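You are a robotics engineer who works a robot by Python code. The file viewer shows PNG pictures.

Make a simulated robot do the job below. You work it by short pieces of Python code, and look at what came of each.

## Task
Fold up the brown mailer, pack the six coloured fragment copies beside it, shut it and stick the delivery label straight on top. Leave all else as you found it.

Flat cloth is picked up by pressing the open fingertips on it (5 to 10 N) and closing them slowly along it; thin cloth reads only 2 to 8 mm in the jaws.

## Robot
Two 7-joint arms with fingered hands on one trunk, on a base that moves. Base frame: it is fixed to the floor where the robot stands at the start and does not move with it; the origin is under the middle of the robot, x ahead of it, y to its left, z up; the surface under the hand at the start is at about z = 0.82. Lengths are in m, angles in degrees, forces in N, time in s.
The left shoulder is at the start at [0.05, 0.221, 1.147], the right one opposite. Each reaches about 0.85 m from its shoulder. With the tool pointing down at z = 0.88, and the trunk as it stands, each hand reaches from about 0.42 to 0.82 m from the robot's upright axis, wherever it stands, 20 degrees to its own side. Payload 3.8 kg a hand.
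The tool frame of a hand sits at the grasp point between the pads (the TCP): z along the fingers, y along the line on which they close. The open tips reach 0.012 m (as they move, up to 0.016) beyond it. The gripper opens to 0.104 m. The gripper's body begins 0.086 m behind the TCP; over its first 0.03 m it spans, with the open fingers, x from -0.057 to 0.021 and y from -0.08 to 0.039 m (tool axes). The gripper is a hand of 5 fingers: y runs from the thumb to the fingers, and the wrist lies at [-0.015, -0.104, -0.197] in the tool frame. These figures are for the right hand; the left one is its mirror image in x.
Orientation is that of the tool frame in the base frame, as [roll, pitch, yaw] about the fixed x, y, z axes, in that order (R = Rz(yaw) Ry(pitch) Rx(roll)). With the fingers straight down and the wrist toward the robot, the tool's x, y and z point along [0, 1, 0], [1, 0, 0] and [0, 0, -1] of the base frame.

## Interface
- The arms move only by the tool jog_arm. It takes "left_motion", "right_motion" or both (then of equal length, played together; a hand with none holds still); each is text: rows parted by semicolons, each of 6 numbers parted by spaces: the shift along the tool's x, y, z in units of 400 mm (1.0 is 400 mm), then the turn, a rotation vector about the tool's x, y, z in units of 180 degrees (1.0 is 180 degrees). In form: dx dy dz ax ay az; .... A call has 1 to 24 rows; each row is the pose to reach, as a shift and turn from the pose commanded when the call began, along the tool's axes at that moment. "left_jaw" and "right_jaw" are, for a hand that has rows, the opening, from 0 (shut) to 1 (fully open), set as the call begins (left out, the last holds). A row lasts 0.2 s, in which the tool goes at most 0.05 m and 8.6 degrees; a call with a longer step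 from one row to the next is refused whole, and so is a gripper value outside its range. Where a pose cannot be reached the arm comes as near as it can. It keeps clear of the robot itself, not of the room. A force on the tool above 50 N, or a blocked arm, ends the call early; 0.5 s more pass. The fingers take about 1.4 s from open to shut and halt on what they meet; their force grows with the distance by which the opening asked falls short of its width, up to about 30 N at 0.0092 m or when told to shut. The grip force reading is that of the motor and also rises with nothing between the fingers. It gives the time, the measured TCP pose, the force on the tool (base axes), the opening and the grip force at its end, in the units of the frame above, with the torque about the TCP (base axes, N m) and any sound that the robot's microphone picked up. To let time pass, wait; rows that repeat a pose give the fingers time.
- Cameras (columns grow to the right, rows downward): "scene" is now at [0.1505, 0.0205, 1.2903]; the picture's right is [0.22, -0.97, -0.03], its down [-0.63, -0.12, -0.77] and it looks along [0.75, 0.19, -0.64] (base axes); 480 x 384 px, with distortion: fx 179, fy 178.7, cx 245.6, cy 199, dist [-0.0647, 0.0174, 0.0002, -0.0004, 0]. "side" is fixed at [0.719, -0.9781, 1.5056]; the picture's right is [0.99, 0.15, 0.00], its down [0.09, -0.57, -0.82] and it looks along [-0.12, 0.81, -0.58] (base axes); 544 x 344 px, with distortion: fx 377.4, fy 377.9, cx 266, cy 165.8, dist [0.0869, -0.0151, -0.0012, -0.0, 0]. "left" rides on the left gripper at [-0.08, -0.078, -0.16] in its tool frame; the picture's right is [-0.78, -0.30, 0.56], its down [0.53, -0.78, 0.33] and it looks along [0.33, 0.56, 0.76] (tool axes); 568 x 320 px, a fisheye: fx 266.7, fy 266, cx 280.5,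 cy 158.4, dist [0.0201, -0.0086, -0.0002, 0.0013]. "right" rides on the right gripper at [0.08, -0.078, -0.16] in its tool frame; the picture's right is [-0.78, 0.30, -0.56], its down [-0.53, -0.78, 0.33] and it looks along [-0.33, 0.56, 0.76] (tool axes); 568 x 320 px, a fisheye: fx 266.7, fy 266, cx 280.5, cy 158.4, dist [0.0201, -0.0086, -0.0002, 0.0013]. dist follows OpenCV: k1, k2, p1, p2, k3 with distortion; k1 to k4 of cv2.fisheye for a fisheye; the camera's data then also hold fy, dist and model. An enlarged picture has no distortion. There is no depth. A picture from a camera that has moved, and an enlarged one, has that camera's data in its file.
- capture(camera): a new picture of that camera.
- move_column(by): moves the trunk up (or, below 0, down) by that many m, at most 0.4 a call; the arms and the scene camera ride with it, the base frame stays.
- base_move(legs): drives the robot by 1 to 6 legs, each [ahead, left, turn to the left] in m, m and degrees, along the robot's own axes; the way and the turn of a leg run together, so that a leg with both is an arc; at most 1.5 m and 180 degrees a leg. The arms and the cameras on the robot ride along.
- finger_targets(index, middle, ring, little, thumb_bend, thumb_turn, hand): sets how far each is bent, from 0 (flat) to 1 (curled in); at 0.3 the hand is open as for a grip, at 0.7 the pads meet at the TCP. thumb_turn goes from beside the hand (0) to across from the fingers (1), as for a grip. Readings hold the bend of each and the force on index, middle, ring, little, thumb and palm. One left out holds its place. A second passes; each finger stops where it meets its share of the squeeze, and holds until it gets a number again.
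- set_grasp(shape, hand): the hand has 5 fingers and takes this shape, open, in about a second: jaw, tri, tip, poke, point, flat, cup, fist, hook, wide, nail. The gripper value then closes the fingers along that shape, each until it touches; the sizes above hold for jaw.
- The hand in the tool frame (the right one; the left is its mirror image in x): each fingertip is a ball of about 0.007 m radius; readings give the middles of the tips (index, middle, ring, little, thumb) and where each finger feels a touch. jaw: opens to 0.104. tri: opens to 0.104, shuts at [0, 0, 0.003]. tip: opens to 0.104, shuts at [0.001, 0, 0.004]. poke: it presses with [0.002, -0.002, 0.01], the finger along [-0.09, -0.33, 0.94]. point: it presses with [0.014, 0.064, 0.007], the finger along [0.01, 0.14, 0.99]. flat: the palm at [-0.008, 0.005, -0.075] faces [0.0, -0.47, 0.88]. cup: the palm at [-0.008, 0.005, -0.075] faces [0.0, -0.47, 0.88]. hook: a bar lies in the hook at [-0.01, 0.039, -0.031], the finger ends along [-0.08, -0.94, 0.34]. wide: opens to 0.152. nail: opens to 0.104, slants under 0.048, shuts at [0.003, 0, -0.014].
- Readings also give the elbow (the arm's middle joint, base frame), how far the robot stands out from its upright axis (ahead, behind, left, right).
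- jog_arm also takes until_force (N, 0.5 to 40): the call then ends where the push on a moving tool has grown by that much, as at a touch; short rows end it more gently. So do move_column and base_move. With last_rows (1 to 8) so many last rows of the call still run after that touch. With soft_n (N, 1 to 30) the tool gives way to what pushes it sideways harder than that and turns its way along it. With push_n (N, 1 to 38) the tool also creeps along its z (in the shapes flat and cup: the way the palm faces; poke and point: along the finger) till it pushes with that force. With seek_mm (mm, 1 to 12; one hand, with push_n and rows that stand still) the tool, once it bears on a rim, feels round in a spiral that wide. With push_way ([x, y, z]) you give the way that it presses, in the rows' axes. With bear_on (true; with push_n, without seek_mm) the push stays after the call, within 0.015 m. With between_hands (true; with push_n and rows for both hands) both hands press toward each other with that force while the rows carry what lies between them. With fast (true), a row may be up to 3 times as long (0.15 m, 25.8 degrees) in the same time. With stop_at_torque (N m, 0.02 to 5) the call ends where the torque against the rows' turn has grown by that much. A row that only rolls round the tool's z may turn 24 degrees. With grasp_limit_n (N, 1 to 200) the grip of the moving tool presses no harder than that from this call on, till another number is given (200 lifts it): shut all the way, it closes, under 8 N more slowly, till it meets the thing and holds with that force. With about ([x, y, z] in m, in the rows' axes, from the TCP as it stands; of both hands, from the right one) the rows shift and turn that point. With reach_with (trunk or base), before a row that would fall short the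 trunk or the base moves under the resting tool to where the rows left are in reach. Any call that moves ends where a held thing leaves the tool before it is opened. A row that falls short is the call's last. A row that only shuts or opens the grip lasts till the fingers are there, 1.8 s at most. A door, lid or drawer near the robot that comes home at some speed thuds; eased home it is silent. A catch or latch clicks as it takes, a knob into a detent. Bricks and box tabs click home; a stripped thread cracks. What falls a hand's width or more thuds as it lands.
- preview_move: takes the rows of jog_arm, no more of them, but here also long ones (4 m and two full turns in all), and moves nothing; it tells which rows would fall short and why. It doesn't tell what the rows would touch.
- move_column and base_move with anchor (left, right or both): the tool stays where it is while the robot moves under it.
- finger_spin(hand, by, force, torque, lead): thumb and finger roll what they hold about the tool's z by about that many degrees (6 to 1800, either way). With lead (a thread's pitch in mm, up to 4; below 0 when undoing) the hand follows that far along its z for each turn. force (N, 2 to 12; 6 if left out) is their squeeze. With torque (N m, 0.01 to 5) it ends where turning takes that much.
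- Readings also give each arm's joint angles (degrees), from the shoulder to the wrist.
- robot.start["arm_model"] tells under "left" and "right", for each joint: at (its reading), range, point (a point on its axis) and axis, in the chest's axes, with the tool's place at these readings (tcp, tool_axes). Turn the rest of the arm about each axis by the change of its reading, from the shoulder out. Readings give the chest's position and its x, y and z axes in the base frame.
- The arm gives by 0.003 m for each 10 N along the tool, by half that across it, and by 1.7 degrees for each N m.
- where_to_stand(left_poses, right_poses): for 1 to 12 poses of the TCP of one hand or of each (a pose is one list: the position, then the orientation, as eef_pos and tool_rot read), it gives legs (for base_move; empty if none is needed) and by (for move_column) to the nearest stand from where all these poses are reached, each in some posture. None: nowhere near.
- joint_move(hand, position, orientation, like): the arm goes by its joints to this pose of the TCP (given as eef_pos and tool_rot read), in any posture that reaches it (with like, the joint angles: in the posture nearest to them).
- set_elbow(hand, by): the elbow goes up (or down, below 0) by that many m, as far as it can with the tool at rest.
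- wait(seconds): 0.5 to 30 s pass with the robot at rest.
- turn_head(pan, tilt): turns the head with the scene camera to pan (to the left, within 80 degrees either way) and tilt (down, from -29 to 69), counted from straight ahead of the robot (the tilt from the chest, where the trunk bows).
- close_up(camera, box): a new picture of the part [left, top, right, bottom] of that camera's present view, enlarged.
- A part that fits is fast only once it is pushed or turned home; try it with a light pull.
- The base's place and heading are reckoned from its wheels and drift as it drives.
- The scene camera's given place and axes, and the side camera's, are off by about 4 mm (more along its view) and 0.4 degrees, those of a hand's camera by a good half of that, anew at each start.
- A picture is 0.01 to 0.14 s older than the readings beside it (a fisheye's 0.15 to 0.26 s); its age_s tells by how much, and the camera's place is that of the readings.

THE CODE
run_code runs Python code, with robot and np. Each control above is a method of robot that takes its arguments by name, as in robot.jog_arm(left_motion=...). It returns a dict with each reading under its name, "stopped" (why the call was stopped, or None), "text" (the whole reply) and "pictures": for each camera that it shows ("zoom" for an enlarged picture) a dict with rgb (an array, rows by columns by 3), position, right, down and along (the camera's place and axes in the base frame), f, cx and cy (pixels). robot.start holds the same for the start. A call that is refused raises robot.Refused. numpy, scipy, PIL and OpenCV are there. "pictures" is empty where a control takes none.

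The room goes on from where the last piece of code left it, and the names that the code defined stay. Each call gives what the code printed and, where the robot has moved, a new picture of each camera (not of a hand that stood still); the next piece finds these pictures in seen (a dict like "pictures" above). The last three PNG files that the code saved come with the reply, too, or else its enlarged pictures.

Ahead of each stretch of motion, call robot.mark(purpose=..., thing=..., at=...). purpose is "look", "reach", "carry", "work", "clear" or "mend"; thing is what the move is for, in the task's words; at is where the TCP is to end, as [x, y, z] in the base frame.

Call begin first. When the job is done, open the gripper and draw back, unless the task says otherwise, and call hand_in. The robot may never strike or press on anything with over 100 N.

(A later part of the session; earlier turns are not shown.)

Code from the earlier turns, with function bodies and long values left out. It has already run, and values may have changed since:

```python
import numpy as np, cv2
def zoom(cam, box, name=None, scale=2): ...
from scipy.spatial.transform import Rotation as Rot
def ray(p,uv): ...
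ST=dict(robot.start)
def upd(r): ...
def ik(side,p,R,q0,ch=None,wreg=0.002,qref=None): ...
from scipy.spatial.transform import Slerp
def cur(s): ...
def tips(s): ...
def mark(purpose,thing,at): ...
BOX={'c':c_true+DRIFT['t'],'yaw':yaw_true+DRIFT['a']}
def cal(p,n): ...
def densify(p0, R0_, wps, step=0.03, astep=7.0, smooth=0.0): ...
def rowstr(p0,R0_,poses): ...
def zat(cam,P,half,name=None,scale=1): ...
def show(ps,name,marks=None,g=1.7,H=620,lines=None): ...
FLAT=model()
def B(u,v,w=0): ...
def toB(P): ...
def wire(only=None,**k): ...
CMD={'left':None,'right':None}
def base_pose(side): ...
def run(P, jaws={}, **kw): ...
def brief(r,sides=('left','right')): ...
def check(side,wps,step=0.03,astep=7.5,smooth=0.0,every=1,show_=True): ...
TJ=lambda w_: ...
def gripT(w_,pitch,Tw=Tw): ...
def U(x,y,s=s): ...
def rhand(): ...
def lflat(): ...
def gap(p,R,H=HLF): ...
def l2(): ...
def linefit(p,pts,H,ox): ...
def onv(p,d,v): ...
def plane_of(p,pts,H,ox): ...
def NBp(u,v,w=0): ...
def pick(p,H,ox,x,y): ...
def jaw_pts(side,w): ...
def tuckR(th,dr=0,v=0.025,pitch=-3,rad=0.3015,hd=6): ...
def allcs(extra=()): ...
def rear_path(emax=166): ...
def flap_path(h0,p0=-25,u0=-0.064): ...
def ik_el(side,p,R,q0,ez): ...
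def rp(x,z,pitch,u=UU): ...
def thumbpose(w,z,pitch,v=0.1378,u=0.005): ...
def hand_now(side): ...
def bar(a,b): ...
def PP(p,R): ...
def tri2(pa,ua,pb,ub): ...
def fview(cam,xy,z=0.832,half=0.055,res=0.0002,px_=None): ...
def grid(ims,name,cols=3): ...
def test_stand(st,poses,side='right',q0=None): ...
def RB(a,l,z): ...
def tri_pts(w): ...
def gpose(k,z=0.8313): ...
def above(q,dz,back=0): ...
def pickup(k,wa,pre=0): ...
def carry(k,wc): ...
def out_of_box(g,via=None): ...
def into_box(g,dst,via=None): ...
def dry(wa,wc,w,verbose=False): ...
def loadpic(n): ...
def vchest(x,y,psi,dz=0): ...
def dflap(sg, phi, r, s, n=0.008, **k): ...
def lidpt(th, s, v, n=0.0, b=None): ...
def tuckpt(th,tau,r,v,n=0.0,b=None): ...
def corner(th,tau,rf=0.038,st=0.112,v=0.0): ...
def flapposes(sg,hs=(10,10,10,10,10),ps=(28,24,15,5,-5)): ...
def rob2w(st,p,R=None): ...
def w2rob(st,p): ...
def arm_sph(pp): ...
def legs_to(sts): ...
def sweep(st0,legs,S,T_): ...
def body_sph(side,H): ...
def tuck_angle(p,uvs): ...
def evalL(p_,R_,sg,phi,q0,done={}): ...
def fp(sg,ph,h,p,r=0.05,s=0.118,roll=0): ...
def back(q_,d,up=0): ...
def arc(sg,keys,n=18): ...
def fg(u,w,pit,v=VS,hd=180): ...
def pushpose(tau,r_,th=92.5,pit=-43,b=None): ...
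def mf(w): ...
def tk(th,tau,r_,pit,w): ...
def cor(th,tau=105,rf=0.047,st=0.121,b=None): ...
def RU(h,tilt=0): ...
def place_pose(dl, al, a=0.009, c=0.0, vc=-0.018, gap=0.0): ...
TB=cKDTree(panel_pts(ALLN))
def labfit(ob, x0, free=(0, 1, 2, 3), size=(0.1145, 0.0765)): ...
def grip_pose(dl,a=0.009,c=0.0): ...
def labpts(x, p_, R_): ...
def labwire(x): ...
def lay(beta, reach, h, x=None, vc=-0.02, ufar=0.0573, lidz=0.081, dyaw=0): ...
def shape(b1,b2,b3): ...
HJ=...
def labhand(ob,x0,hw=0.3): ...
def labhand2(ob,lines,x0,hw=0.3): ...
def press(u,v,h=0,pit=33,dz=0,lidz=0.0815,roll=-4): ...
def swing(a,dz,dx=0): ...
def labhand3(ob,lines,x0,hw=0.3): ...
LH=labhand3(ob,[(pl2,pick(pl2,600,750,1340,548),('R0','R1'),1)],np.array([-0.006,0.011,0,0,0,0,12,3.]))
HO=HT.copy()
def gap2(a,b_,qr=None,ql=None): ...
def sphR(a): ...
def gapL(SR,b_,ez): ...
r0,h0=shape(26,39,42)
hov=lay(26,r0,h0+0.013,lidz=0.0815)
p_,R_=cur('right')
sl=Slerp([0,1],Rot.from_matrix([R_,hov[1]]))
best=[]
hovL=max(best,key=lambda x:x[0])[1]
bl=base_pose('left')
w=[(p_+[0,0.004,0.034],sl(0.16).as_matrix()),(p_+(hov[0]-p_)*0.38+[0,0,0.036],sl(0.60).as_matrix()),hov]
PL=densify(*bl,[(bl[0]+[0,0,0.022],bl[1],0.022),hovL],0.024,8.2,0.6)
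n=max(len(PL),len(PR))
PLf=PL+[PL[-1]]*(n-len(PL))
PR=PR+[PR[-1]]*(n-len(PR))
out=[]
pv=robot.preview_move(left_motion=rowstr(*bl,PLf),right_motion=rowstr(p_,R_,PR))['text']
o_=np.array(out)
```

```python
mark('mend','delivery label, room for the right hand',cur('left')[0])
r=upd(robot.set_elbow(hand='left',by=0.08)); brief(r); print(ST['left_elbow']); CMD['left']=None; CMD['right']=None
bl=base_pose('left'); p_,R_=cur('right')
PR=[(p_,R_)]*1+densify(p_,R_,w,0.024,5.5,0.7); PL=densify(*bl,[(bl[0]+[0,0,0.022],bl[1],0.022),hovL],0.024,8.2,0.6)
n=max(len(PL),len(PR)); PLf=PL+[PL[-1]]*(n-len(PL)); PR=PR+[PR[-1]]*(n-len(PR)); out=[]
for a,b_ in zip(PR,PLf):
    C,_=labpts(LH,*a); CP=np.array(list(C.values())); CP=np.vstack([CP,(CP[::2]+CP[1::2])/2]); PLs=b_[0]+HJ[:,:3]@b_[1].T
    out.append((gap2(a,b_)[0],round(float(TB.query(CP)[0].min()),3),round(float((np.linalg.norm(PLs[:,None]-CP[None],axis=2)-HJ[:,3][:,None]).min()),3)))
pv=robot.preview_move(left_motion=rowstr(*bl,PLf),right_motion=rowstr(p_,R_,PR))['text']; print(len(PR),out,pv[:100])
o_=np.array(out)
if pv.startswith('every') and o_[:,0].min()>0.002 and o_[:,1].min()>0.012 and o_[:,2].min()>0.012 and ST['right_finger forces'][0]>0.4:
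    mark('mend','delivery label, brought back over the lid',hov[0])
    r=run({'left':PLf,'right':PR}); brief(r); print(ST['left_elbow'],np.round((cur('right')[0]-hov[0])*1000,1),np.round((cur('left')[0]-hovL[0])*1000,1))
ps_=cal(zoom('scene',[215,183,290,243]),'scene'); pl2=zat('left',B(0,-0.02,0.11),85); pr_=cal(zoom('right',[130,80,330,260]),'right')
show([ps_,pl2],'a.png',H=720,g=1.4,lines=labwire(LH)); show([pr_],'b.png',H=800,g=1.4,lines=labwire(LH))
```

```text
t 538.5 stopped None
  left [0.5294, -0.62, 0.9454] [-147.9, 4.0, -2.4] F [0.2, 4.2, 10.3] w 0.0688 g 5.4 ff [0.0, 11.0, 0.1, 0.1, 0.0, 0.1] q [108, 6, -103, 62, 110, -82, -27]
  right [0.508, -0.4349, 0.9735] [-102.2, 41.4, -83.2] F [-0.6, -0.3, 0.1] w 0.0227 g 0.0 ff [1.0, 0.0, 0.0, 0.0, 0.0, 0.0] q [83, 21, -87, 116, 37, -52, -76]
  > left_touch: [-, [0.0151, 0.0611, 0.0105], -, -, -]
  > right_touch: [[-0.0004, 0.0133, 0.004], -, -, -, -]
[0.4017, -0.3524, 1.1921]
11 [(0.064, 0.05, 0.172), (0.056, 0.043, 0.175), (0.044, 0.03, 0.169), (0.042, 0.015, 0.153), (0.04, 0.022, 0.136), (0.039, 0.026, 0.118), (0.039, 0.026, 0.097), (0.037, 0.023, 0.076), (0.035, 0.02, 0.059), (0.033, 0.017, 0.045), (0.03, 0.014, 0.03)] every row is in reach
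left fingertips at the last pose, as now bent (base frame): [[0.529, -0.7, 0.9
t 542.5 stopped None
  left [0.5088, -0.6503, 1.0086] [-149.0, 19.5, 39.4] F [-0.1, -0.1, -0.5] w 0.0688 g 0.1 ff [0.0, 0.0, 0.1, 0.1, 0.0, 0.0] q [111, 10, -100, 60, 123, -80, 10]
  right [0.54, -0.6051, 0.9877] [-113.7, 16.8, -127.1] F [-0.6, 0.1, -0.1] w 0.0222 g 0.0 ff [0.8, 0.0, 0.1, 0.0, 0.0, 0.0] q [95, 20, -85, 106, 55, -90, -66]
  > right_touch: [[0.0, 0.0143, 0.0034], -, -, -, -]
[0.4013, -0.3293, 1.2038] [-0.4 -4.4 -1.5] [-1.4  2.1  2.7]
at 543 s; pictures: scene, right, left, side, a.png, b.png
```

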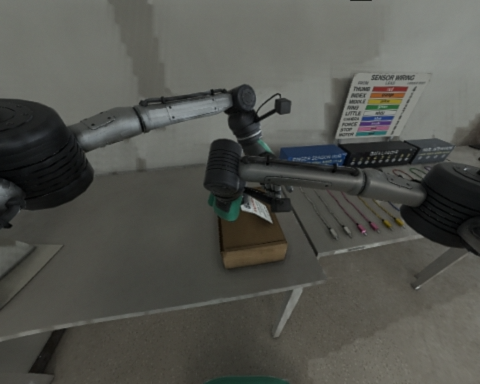

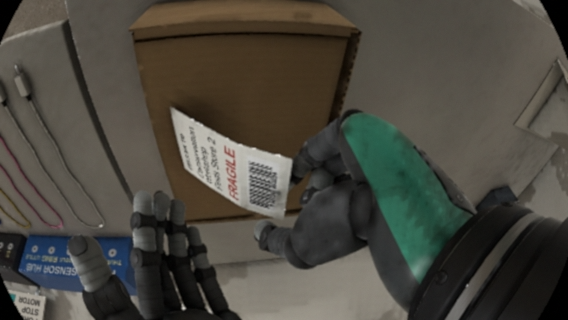

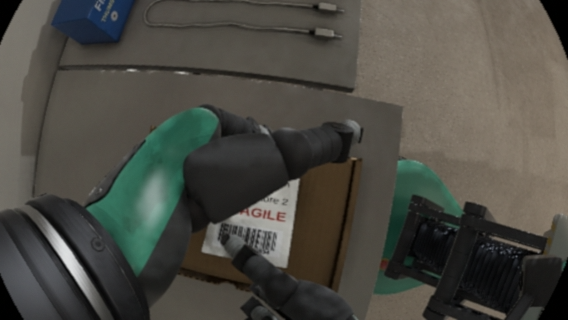

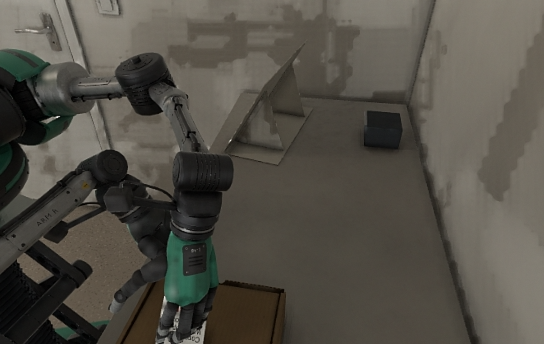

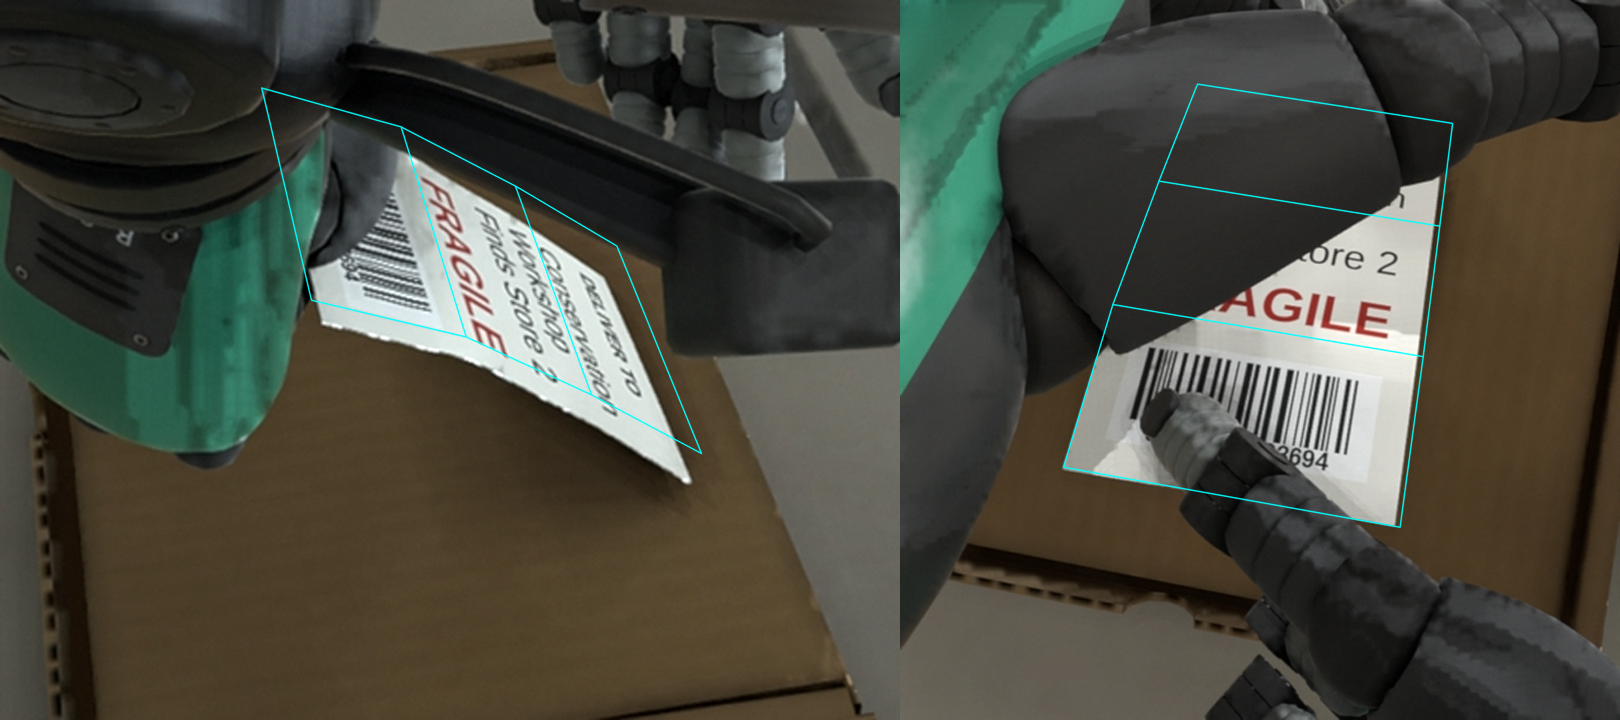

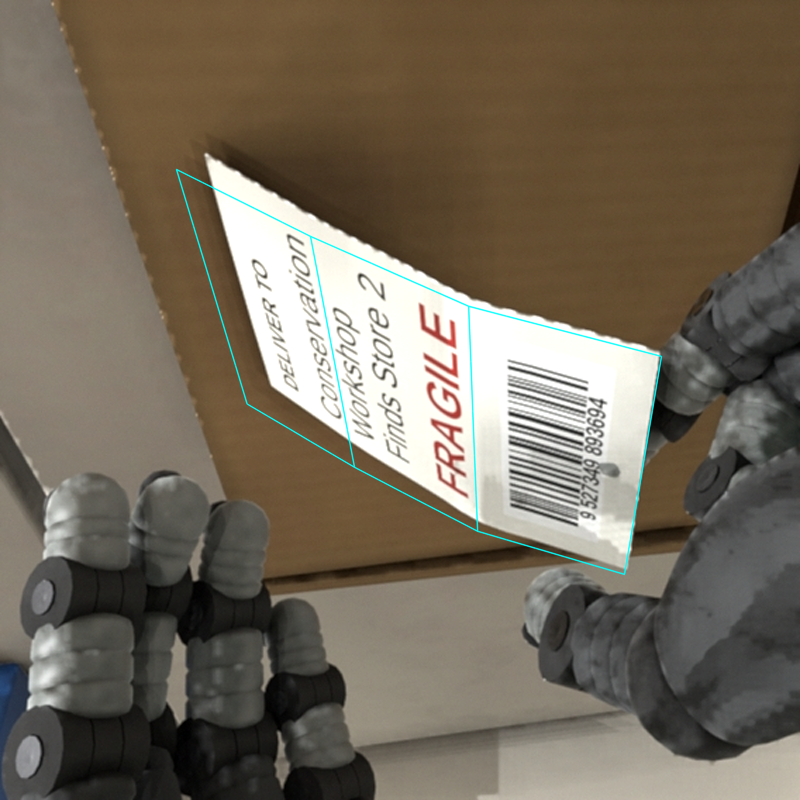

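```python
ob=[(pr_,pick(pr_,800,0,*uv),k_,w_) for uv,k_,w_ in (((205,152),'R3',1),((270,386),'L3',1),((659,354),'R0',1),((627,570),'L0',1),((465,299),'R1',.4),((478,523),'L1',.4))]+[(ps_,pick(ps_,720,0,*uv),k_,1) for uv,k_ in (((690,484),'R3'),((604,275),'L3'),((323,325),'R0'))]+[(pl2,pick(pl2,720,900,*uv),k_,1) for uv,k_ in (((1063,468),'L0'),((1394,526),'R0'))]
LH=labhand3(ob,[(pl2,pick(pl2,720,900,1439,180),('R2','R3'),1)],LH)
psb=cal(zoom('scene',[205,195,300,272]),'scene'); prb=cal(zoom('right',[115,0,375,235]),'right')
show([psb,prb],'a.png',H=760,g=1.8,lines=wire(only=['lid','oR','front']))
```

```text
[-0.0053  0.0132 -0.0022] [10.2 -0.7 -1.  16.1  4.1] rms 0.28 cam [-0.5 -0.5 -1.6  1.8  1.8  1.4 -1.3 -1.1 -0.3] tip in label [ 0.0074  0.0011 -0.0067]
near strip in box frame (roll,pitch,yaw) [ 0.1 26.3  0.5] {'R0': [-0.0303, -0.0589, 0.1562], 'L0': [-0.0309, 0.0176, 0.1563], 'R3': [0.0584, -0.0581, 0.0858], 'L3': [0.0578, 0.0184, 0.086]}
at 543 s; pictures: a.png
```

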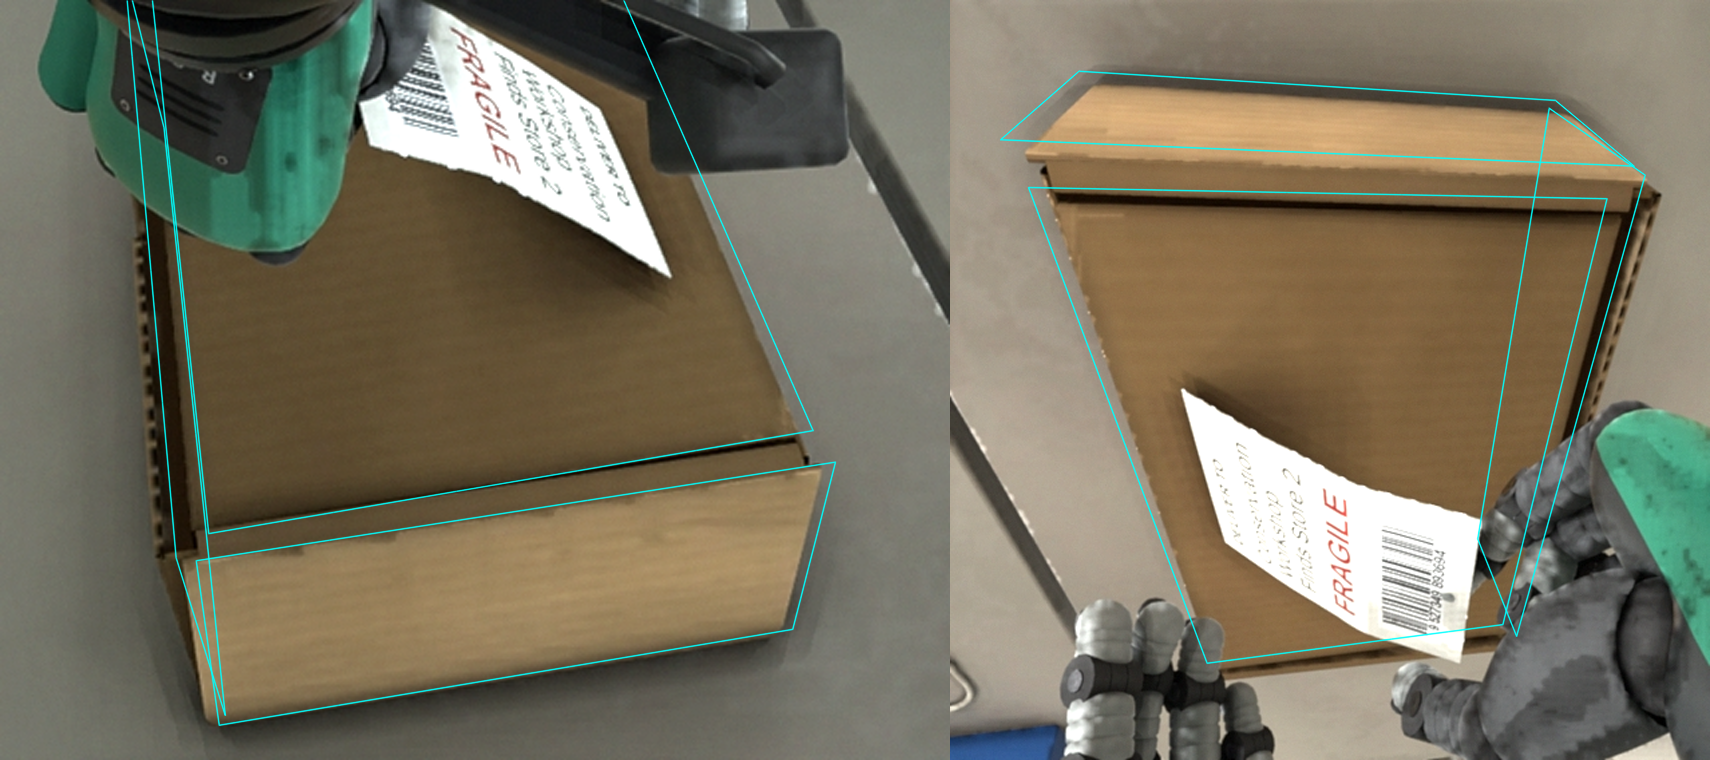

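```python
BOX0=dict(BOX); BOX0['c']=BOX['c'].copy()
BOX['c']=BOX['c']+np.array([0.001,0.0045,0])
ps=zat('scene',B(0,-0.02,0.08),60); pd=zat('side',B(0,-0.02,0.08),70)
pr=cal(robot.capture(camera='right')['pictures']['right'],'right'); pl=cal(robot.capture(camera='left')['pictures']['left'],'left')
L=wire(['lid','f','sR','sL'])+labwire(LH)
show([ps,pd],'a.png',lines=L,H=640)
show([pr,pl],'b.png',lines=L,H=520)
print(FLAT.keys()); print(FLAT['lid'])
print({k:np.round(toB(v),4) for k,v in labpts(LH,*cur('right'))[0].items()})
print(np.round(toB(wire(['lid'])[0]),4))
```

```text
dict_keys(['base', 'front', 'back', 'lid', 'tuck', 'eFR', 'eRR', 'oR', 'iR', 'dR', 'eFL', 'eRL', 'oL', 'iL', 'dL'])
[[ 0.166 -0.118  0.   ]
 [ 0.332 -0.118  0.   ]
 [ 0.332  0.118  0.   ]
 [ 0.166  0.118  0.   ]
 [ 0.166 -0.118  0.   ]]
{'R0': array([-0.0257, -0.0597,  0.1562]), 'L0': array([-0.0263,  0.0168,  0.1563]), 'R1': array([ 0.0085, -0.0594,  0.1393]), 'L1': array([0.0079, 0.0171, 0.1394]), 'R2': array([ 0.0366, -0.0591,  0.1135]), 'L2': array([0.036 , 0.0174, 0.1137]), 'R3': array([ 0.0629, -0.0589,  0.0858]), 'L3': array([0.0623, 0.0176, 0.086 ])}
[[ 0.0837 -0.118   0.082 ]
 [-0.0822 -0.118   0.0769]
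 [-0.0822  0.118   0.0769]
 [ 0.0837  0.118   0.082 ]
 [ 0.0837 -0.118   0.082 ]]
at 543 s; pictures: a.png, b.png
```

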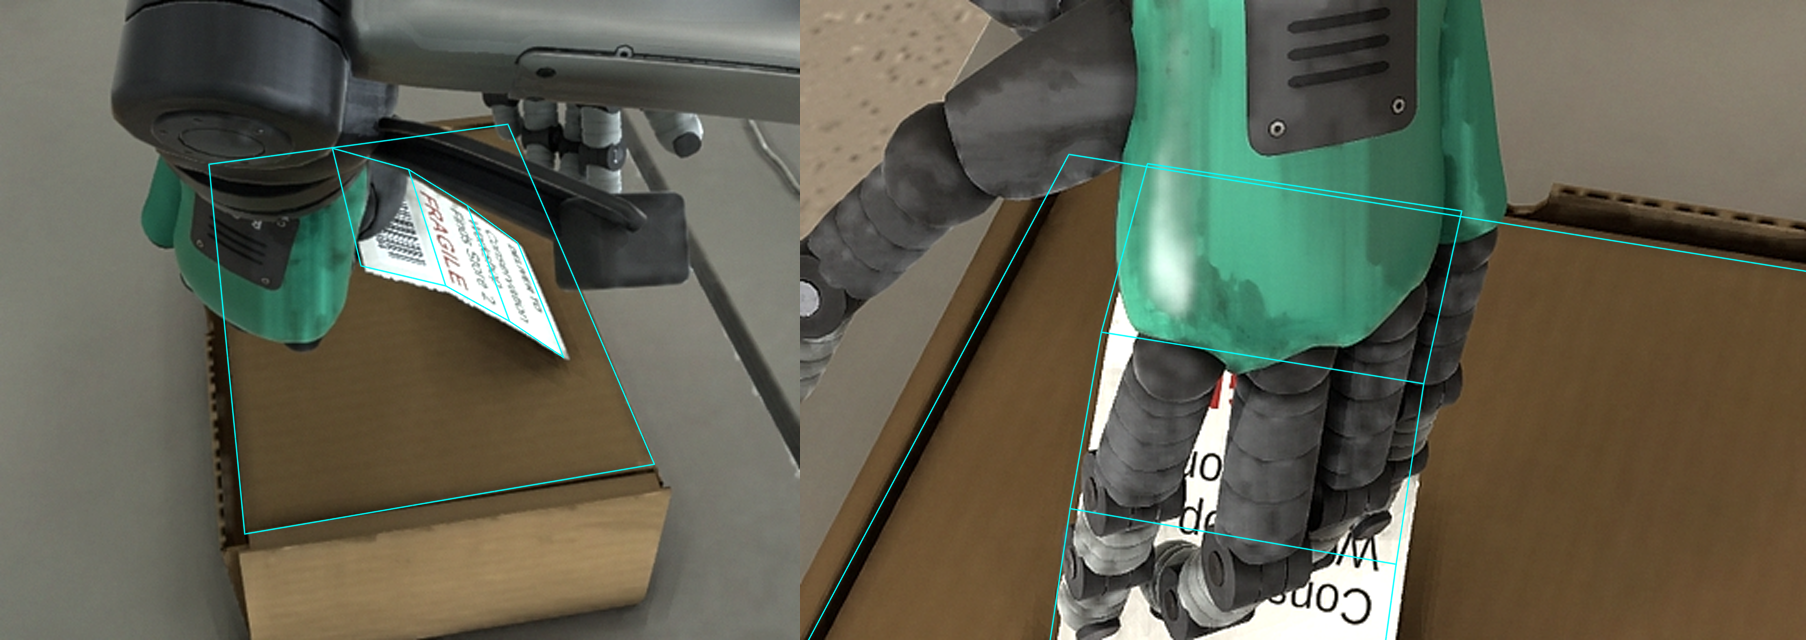

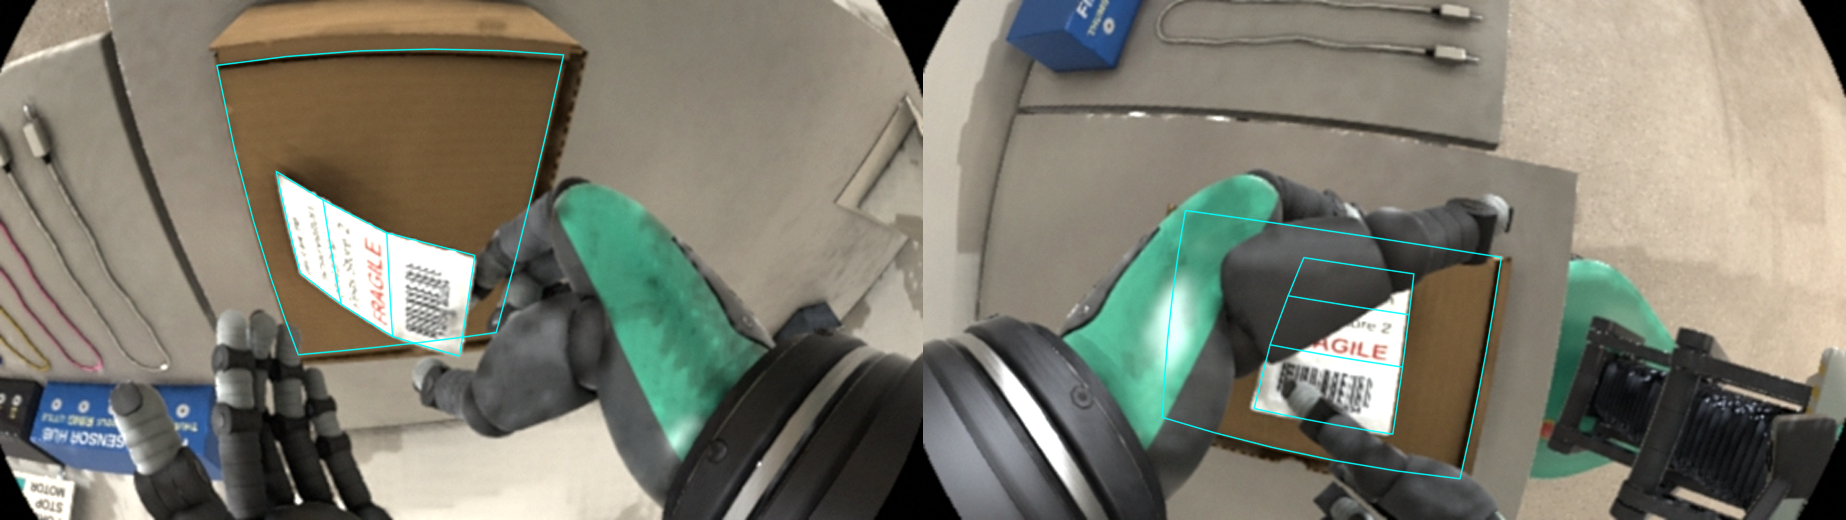

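```python
shp=[(26,42,46),(26,36,34),(26,30,21),(26,25,10),(26,20,0)]
WR=[lay(26,*shape(*s),lidz=0.0815) for s in shp]
for s,w in zip(shp,WR):
    S=np.c_[w[0]+HO[:,:3]@w[1].T,HO[:,3]]; Sb=np.array([toB(p) for p in S[:,:3]])
    m=(Sb[:,0]>-0.09-S[:,3])&(abs(Sb[:,1])<0.13)
    print(s,np.round(w[0],4),np.round(toB(w[0]),4),'clear lid',np.round((Sb[m,2]-S[m,3]).min()-0.082,4))
lp=press(0.040,-0.02,40,30,roll=-20,dz=0.002)
lh=press(0.045,-0.02,40,30,roll=-20,dz=0.02)
print(gap2(WR[-1],lp),gap2(WR[-1],lh),gap2(WR[0],cur('left')),gap2(WR[2],lh))
print('left tips at press',np.round([toB(lp[0]+lp[1]@(cur('left')[1].T@(t-cur('left')[0]))) for t in tips('left')],4))
o=check('right',WR,step=0.008)
print(np.round(toB(cur('right')[0]),4), np.degrees(Rot.from_matrix(cur('right')[1].T@WR[0][1]).magnitude()))
print(ST['right_finger forces'],ST['right_width'],ST['left_wrist_force'],ST['right_wrist_force'])
show([ps],'a.png',lines=L,H=300)
```

```text
(26, 42, 46) [ 0.5416 -0.5993  0.9827] [-0.021  -0.0188  0.1605] clear lid 0.0503
(26, 36, 34) [ 0.5419 -0.5916  0.9735] [-0.0286 -0.0188  0.1513] clear lid 0.0411
(26, 30, 21) [ 0.5422 -0.5855  0.9625] [-0.0348 -0.0188  0.1403] clear lid 0.0301
(26, 25, 10) [ 0.5423 -0.582   0.9525] [-0.0383 -0.0188  0.1303] clear lid 0.0201
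(26, 20, 0) [ 0.5424 -0.5801  0.9428] [-0.0401 -0.0188  0.1206] clear lid 0.0104
(0.036, 25, 9, np.float64(0.0)) (0.039, 25, 9, np.float64(0.0)) (0.03, 25, 9, np.float64(0.0)) (0.033, 25, 9, np.float64(0.0))
left tips at press [[ 0.0501 -0.0324  0.0981]
 [ 0.0404 -0.02    0.091 ]
 [ 0.031  -0.0053  0.0867]
 [ 0.0234  0.0165  0.1001]
 [ 0.0505 -0.0832  0.1637]]
right 7 rows; max err 0.0 0.0 qmin [ 92.  15. -89. 102.  50. -90. -66.] qmax [ 95.  18. -85. 104.  55. -88. -63.]
  preview: every row is in reach | right fingertips at the last pose, as now bent (base frame): [[0.542, -0.571, 0.926], [0.51, -0.55, 0.968], [0.514, -0.536, 0.978], [0.515, -0.525, 0.985], [0.547, -0.588, 0.959]]
[-0.0151 -0.0201  0.1655] 0.5610696367507492
[0.8, 0.0, 0.1, 0.0, 0.0, 0.0] 0.0222 [-0.1, -0.1, -0.5] [-0.6, 0.1, -0.1]
at 543 s; pictures: scene, side, a.png
```

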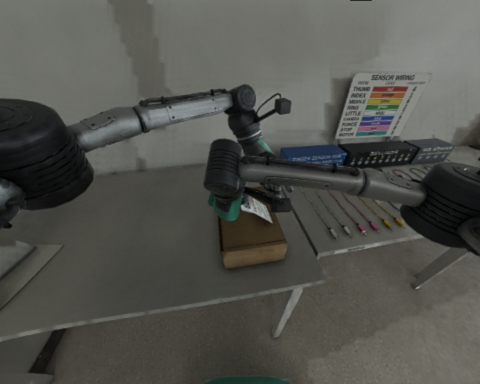

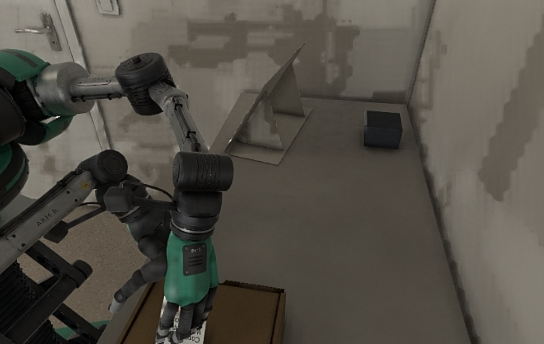

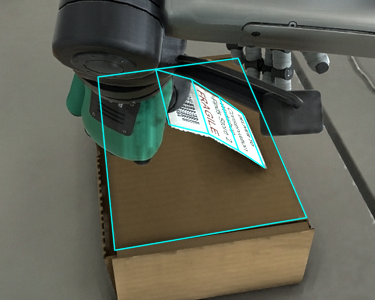

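```python
mark('mend','delivery label',WR[-1][0])
RR=densify(*base_pose('right'),WR,0.006,5,0.3)
lh=press(0.042,-0.02,40,30,roll=-20,dz=0.018)
n=len(RR); 
LLr=densify(*base_pose('left'),[lh],np.linalg.norm(lh[0]-base_pose('left')[0])/n*1.001,7)
print(n,len(LLr),[gap2(RR[i],LLr[min(i,len(LLr)-1)])[0] for i in range(0,n,2)])
r=run({'left':LLr,'right':RR}); brief(r)
ps=zat('scene',B(0,-0.02,0.08),45); pd=zat('side',B(0.02,-0.02,0.08),60)
pr=cal(robot.capture(camera='right')['pictures']['right'],'right'); pl=cal(robot.capture(camera='left')['pictures']['left'],'left')
def tgt(): return np.array([B(u,v,0.0815) for u,v in [(-0.0573,-0.0583),(0.0573,-0.0583),(0.0573,0.0183),(-0.0573,0.0183),(-0.0573,-0.0583)]])
L=wire(['lid'])+[tgt()]
show([ps,pd],'a.png',lines=L,H=640)
show([pr,pl],'b.png',lines=L,H=520)
```

```text
9 9 [0.031, 0.031, 0.033, 0.035, 0.039]
t 544.8 stopped None
  left [0.5088, -0.6256, 0.9636] [-150.1, 20.2, 38.1] F [0.3, 0.2, -0.4] w 0.0688 g 0.0 ff [0.1, 0.0, 0.1, 0.0, 0.1, 0.0] q [108, 17, -102, 68, 122, -75, 8]
  right [0.5419, -0.5774, 0.9437] [-113.5, 16.4, -127.4] F [-0.1, 0.0, -0.2] w 0.023 g 0.1 ff [0.7, 0.0, 0.0, 0.0, 0.0, 0.1] q [92, 14, -89, 102, 50, -89, -63]
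  > right_touch: [[-0.0005, 0.013, 0.0025], -, -, -, -]
at 545 s; pictures: scene, right, left, side, a.png, b.png
```

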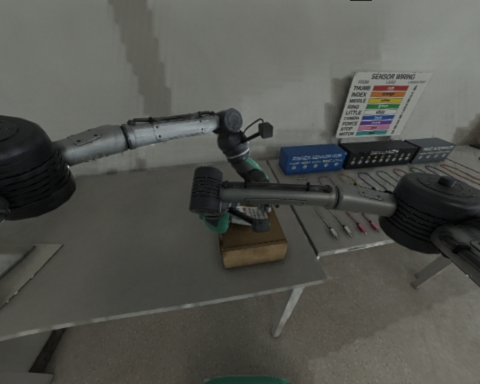

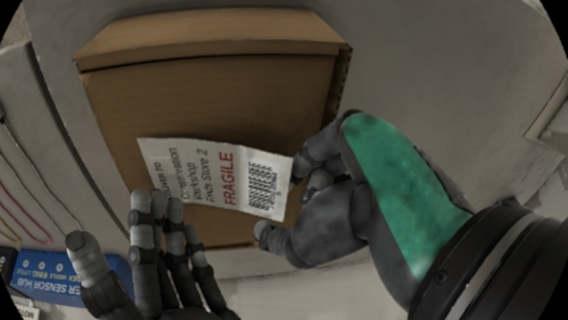

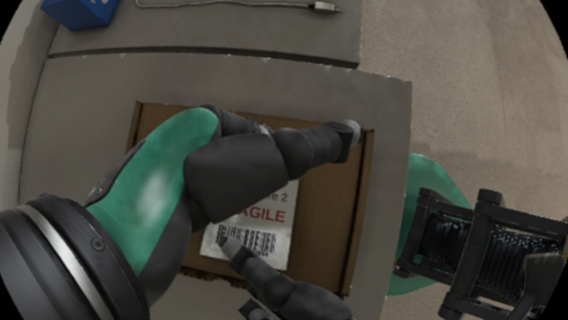

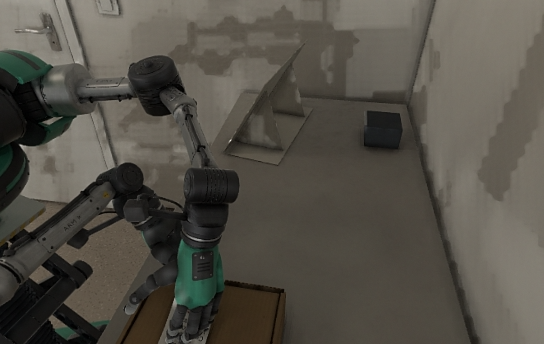

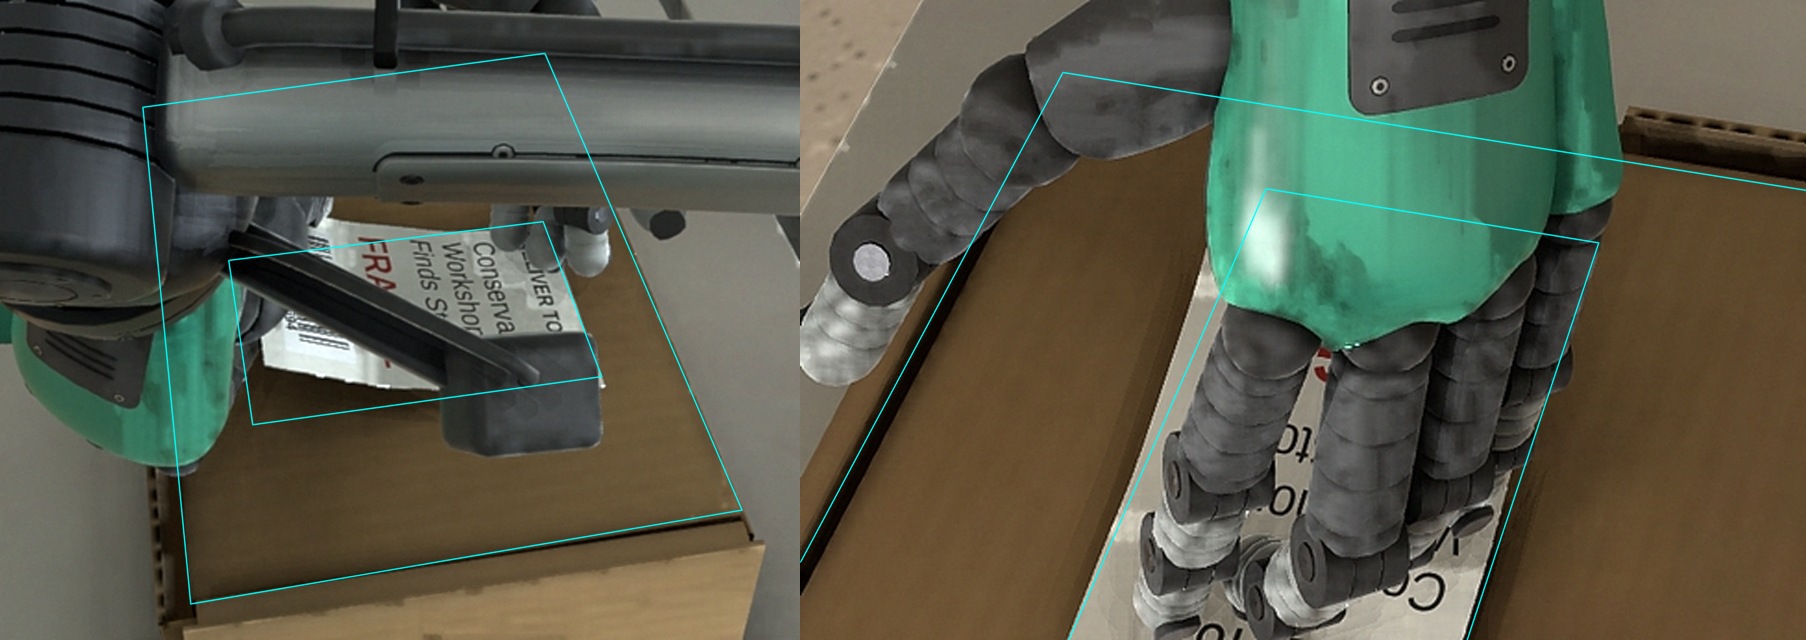

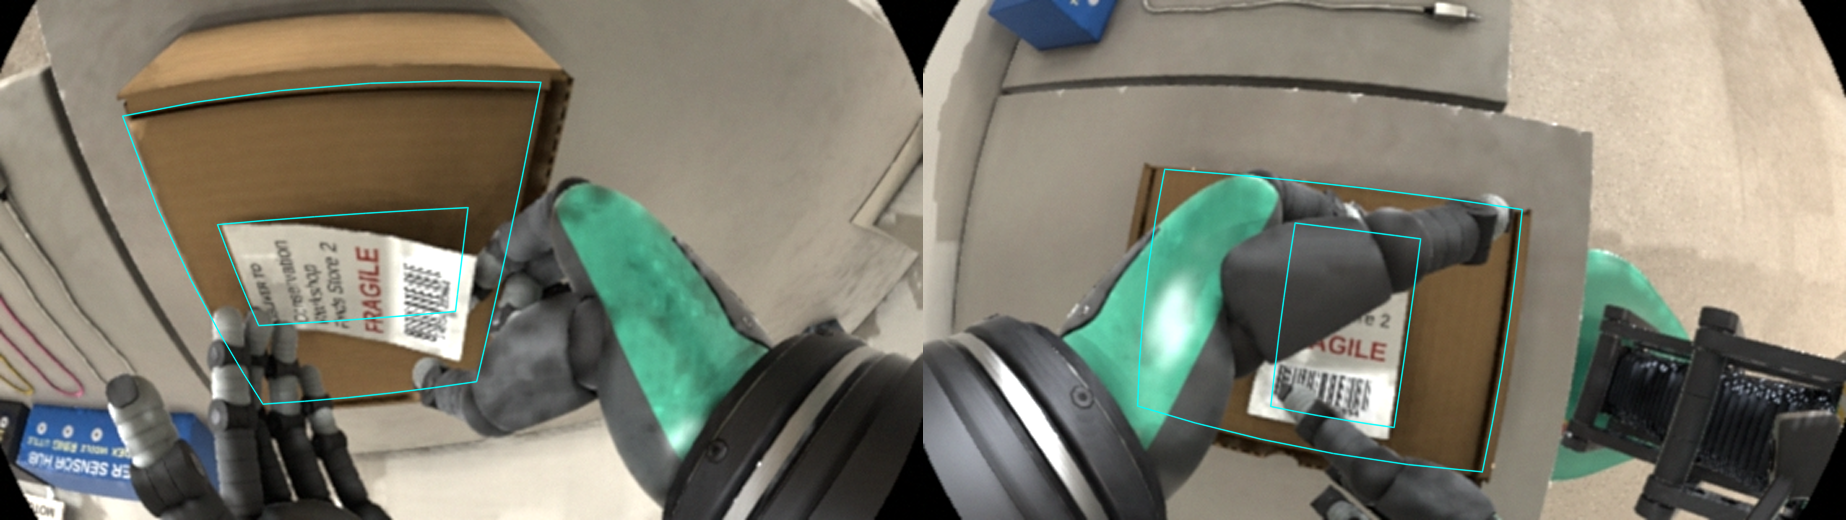

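```python
pz=zat('right',B(0.01,-0.02,0.085),110); pz2=zat('right',B(0.0,-0.08,0.085),160)
plz=zat('left',B(-0.01,-0.02,0.085),130)
xl=LH.copy(); xl[6]=-6; xl[7]=-20
show([pz,plz],'a.png',lines=wire(['lid'])+[tgt()]+labwire(xl),H=900)
show([pz],'b.png',H=900)
print(pz['rgb'].shape)
```

```text
(568, 568, 3)
at 545 s; pictures: a.png, b.png
```

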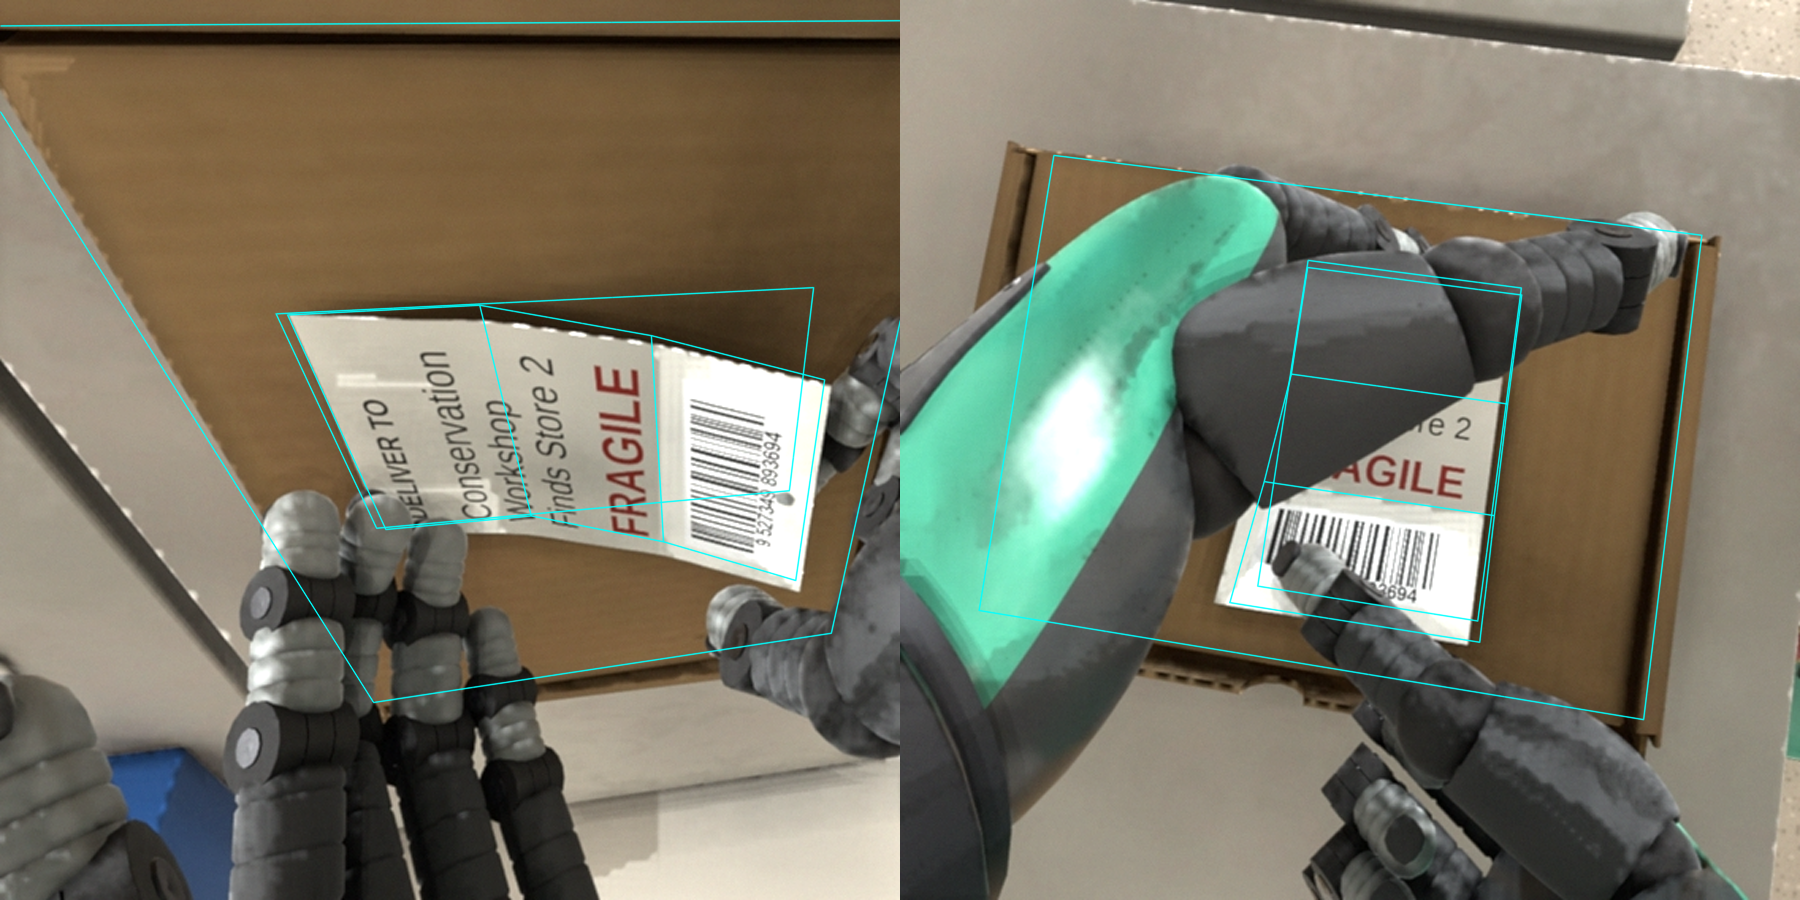

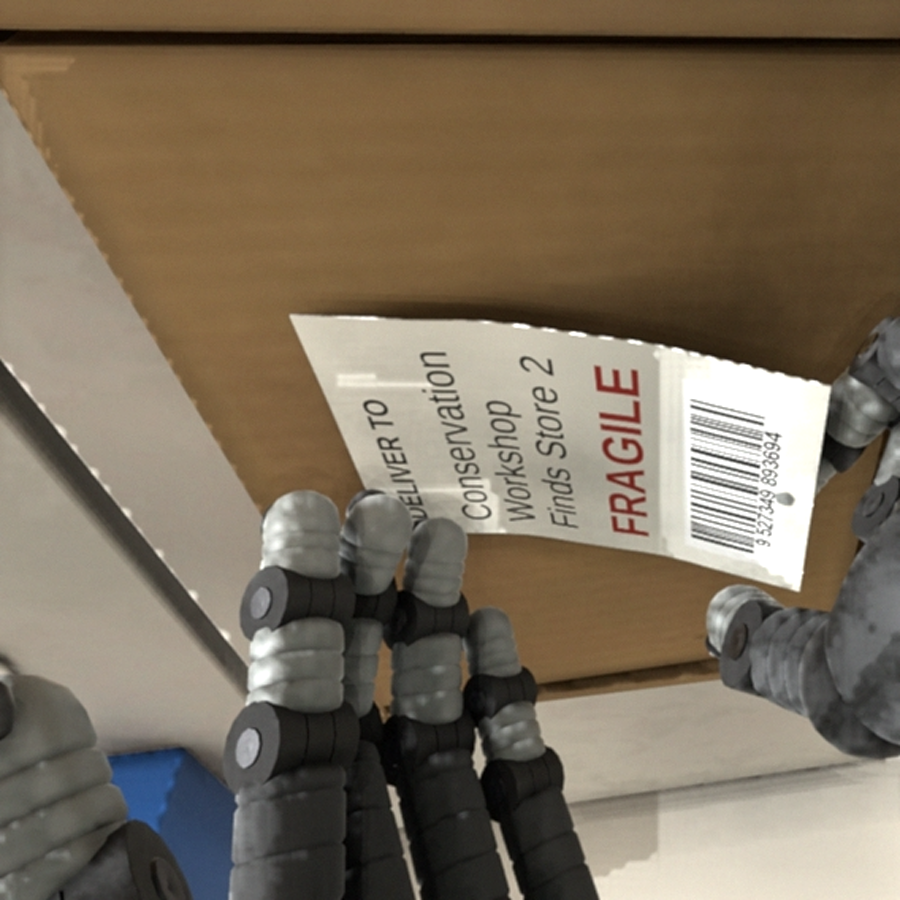

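```python
ob=[(pz,pick(pz,900,0,x,y),k,w) for x,y,k,w in [(290,314,'R3',1),(484,320,'R2',.6),(664,346,'R1',.5),(831,386,'R0',1),(801,591,'L0',1),(668,555,'L1',.5),(532,535,'L2',.5)]]
ob+=[(plz,pick(plz,900,900,x,y),k,w) for x,y,k,w in [(1215,603,'L0',1),(1469,644,'R0',1)]]
ln=[(pz,pick(pz,900,0,364,489),('R3','L3'),1),(pz,pick(pz,900,0,470,533),('L2','L3'),1),(plz,pick(plz,900,900,1502,381),('R1','R2'),.7)]
xx=labhand3(ob,ln,xl,hw=0.0)
C,E=labpts(xx,*cur('right')); print({k:np.round(toB(v),4).tolist() for k,v in C.items()})
def onz(p,uv,w):
    d=ray(p,uv)[0]; z=B(0,0,w)[2]; return toB(p['position']+d*(z-p['position'][2])/d[2])
for nm,p,ox,pts in [('back edge',pz,0,[(4,92),(262,510)]),('side edge',pz,0,[(20,30),(895,26)]),('far edge',pz,0,[(290,314),(364,489)]),('left back',plz,900,[(1050,152),(1590,215)]),('left oR',plz,900,[(1720,240),(1661,745)])]:
    a,b=[onz(p,pick(p,900,ox,*q),0.082) for q in pts]; print(nm,np.round(a,4),np.round(b,4),round(np.degrees(np.arctan2(b[1]-a[1],b[0]-a[0])),1))
show([pz,plz],'a.png',lines=labwire(xx),H=700)
```

```text
[-0.0076  0.012  -0.0017] [ 11.6  -1.6  -1.3  -8.3 -10.7] rms 0.22 cam [ 1.2 -0.2 -0.8 -1.2  0.9 -0.8] tip in label [ 0.0101 -0.0015 -0.0072]
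near strip in box frame (roll,pitch,yaw) [ 1.4 25.   0. ] {'R0': [-0.0552, -0.057, 0.113], 'L0': [-0.0545, 0.0194, 0.1146], 'R3': [0.054, -0.0574, 0.082], 'L3': [0.0547, 0.0191, 0.0837]}
{'R0': [-0.0552, -0.057, 0.113], 'L0': [-0.0545, 0.0194, 0.1146], 'R1': [-0.0206, -0.057, 0.0969], 'L1': [-0.0198, 0.0195, 0.0985], 'R2': [0.016, -0.0571, 0.0859], 'L2': [0.0167, 0.0194, 0.0876], 'R3': [0.054, -0.0574, 0.082], 'L3': [0.0547, 0.0191, 0.0837]}
back edge [ 0.0815 -0.1073  0.082 ] [0.0815 0.0058 0.082 ] 90.0
side edge [ 0.0741 -0.1174  0.082 ] [-0.0667 -0.1188  0.082 ] -179.4
far edge [ 0.0544 -0.0584  0.082 ] [0.0556 0.0007 0.082 ] 88.8
left back [0.0847 0.1195 0.082 ] [ 0.0859 -0.079   0.082 ] -89.7
left oR [ 0.0827 -0.1245  0.082 ] [-0.0874 -0.1234  0.082 ] 179.6
at 545 s; pictures: a.png
```

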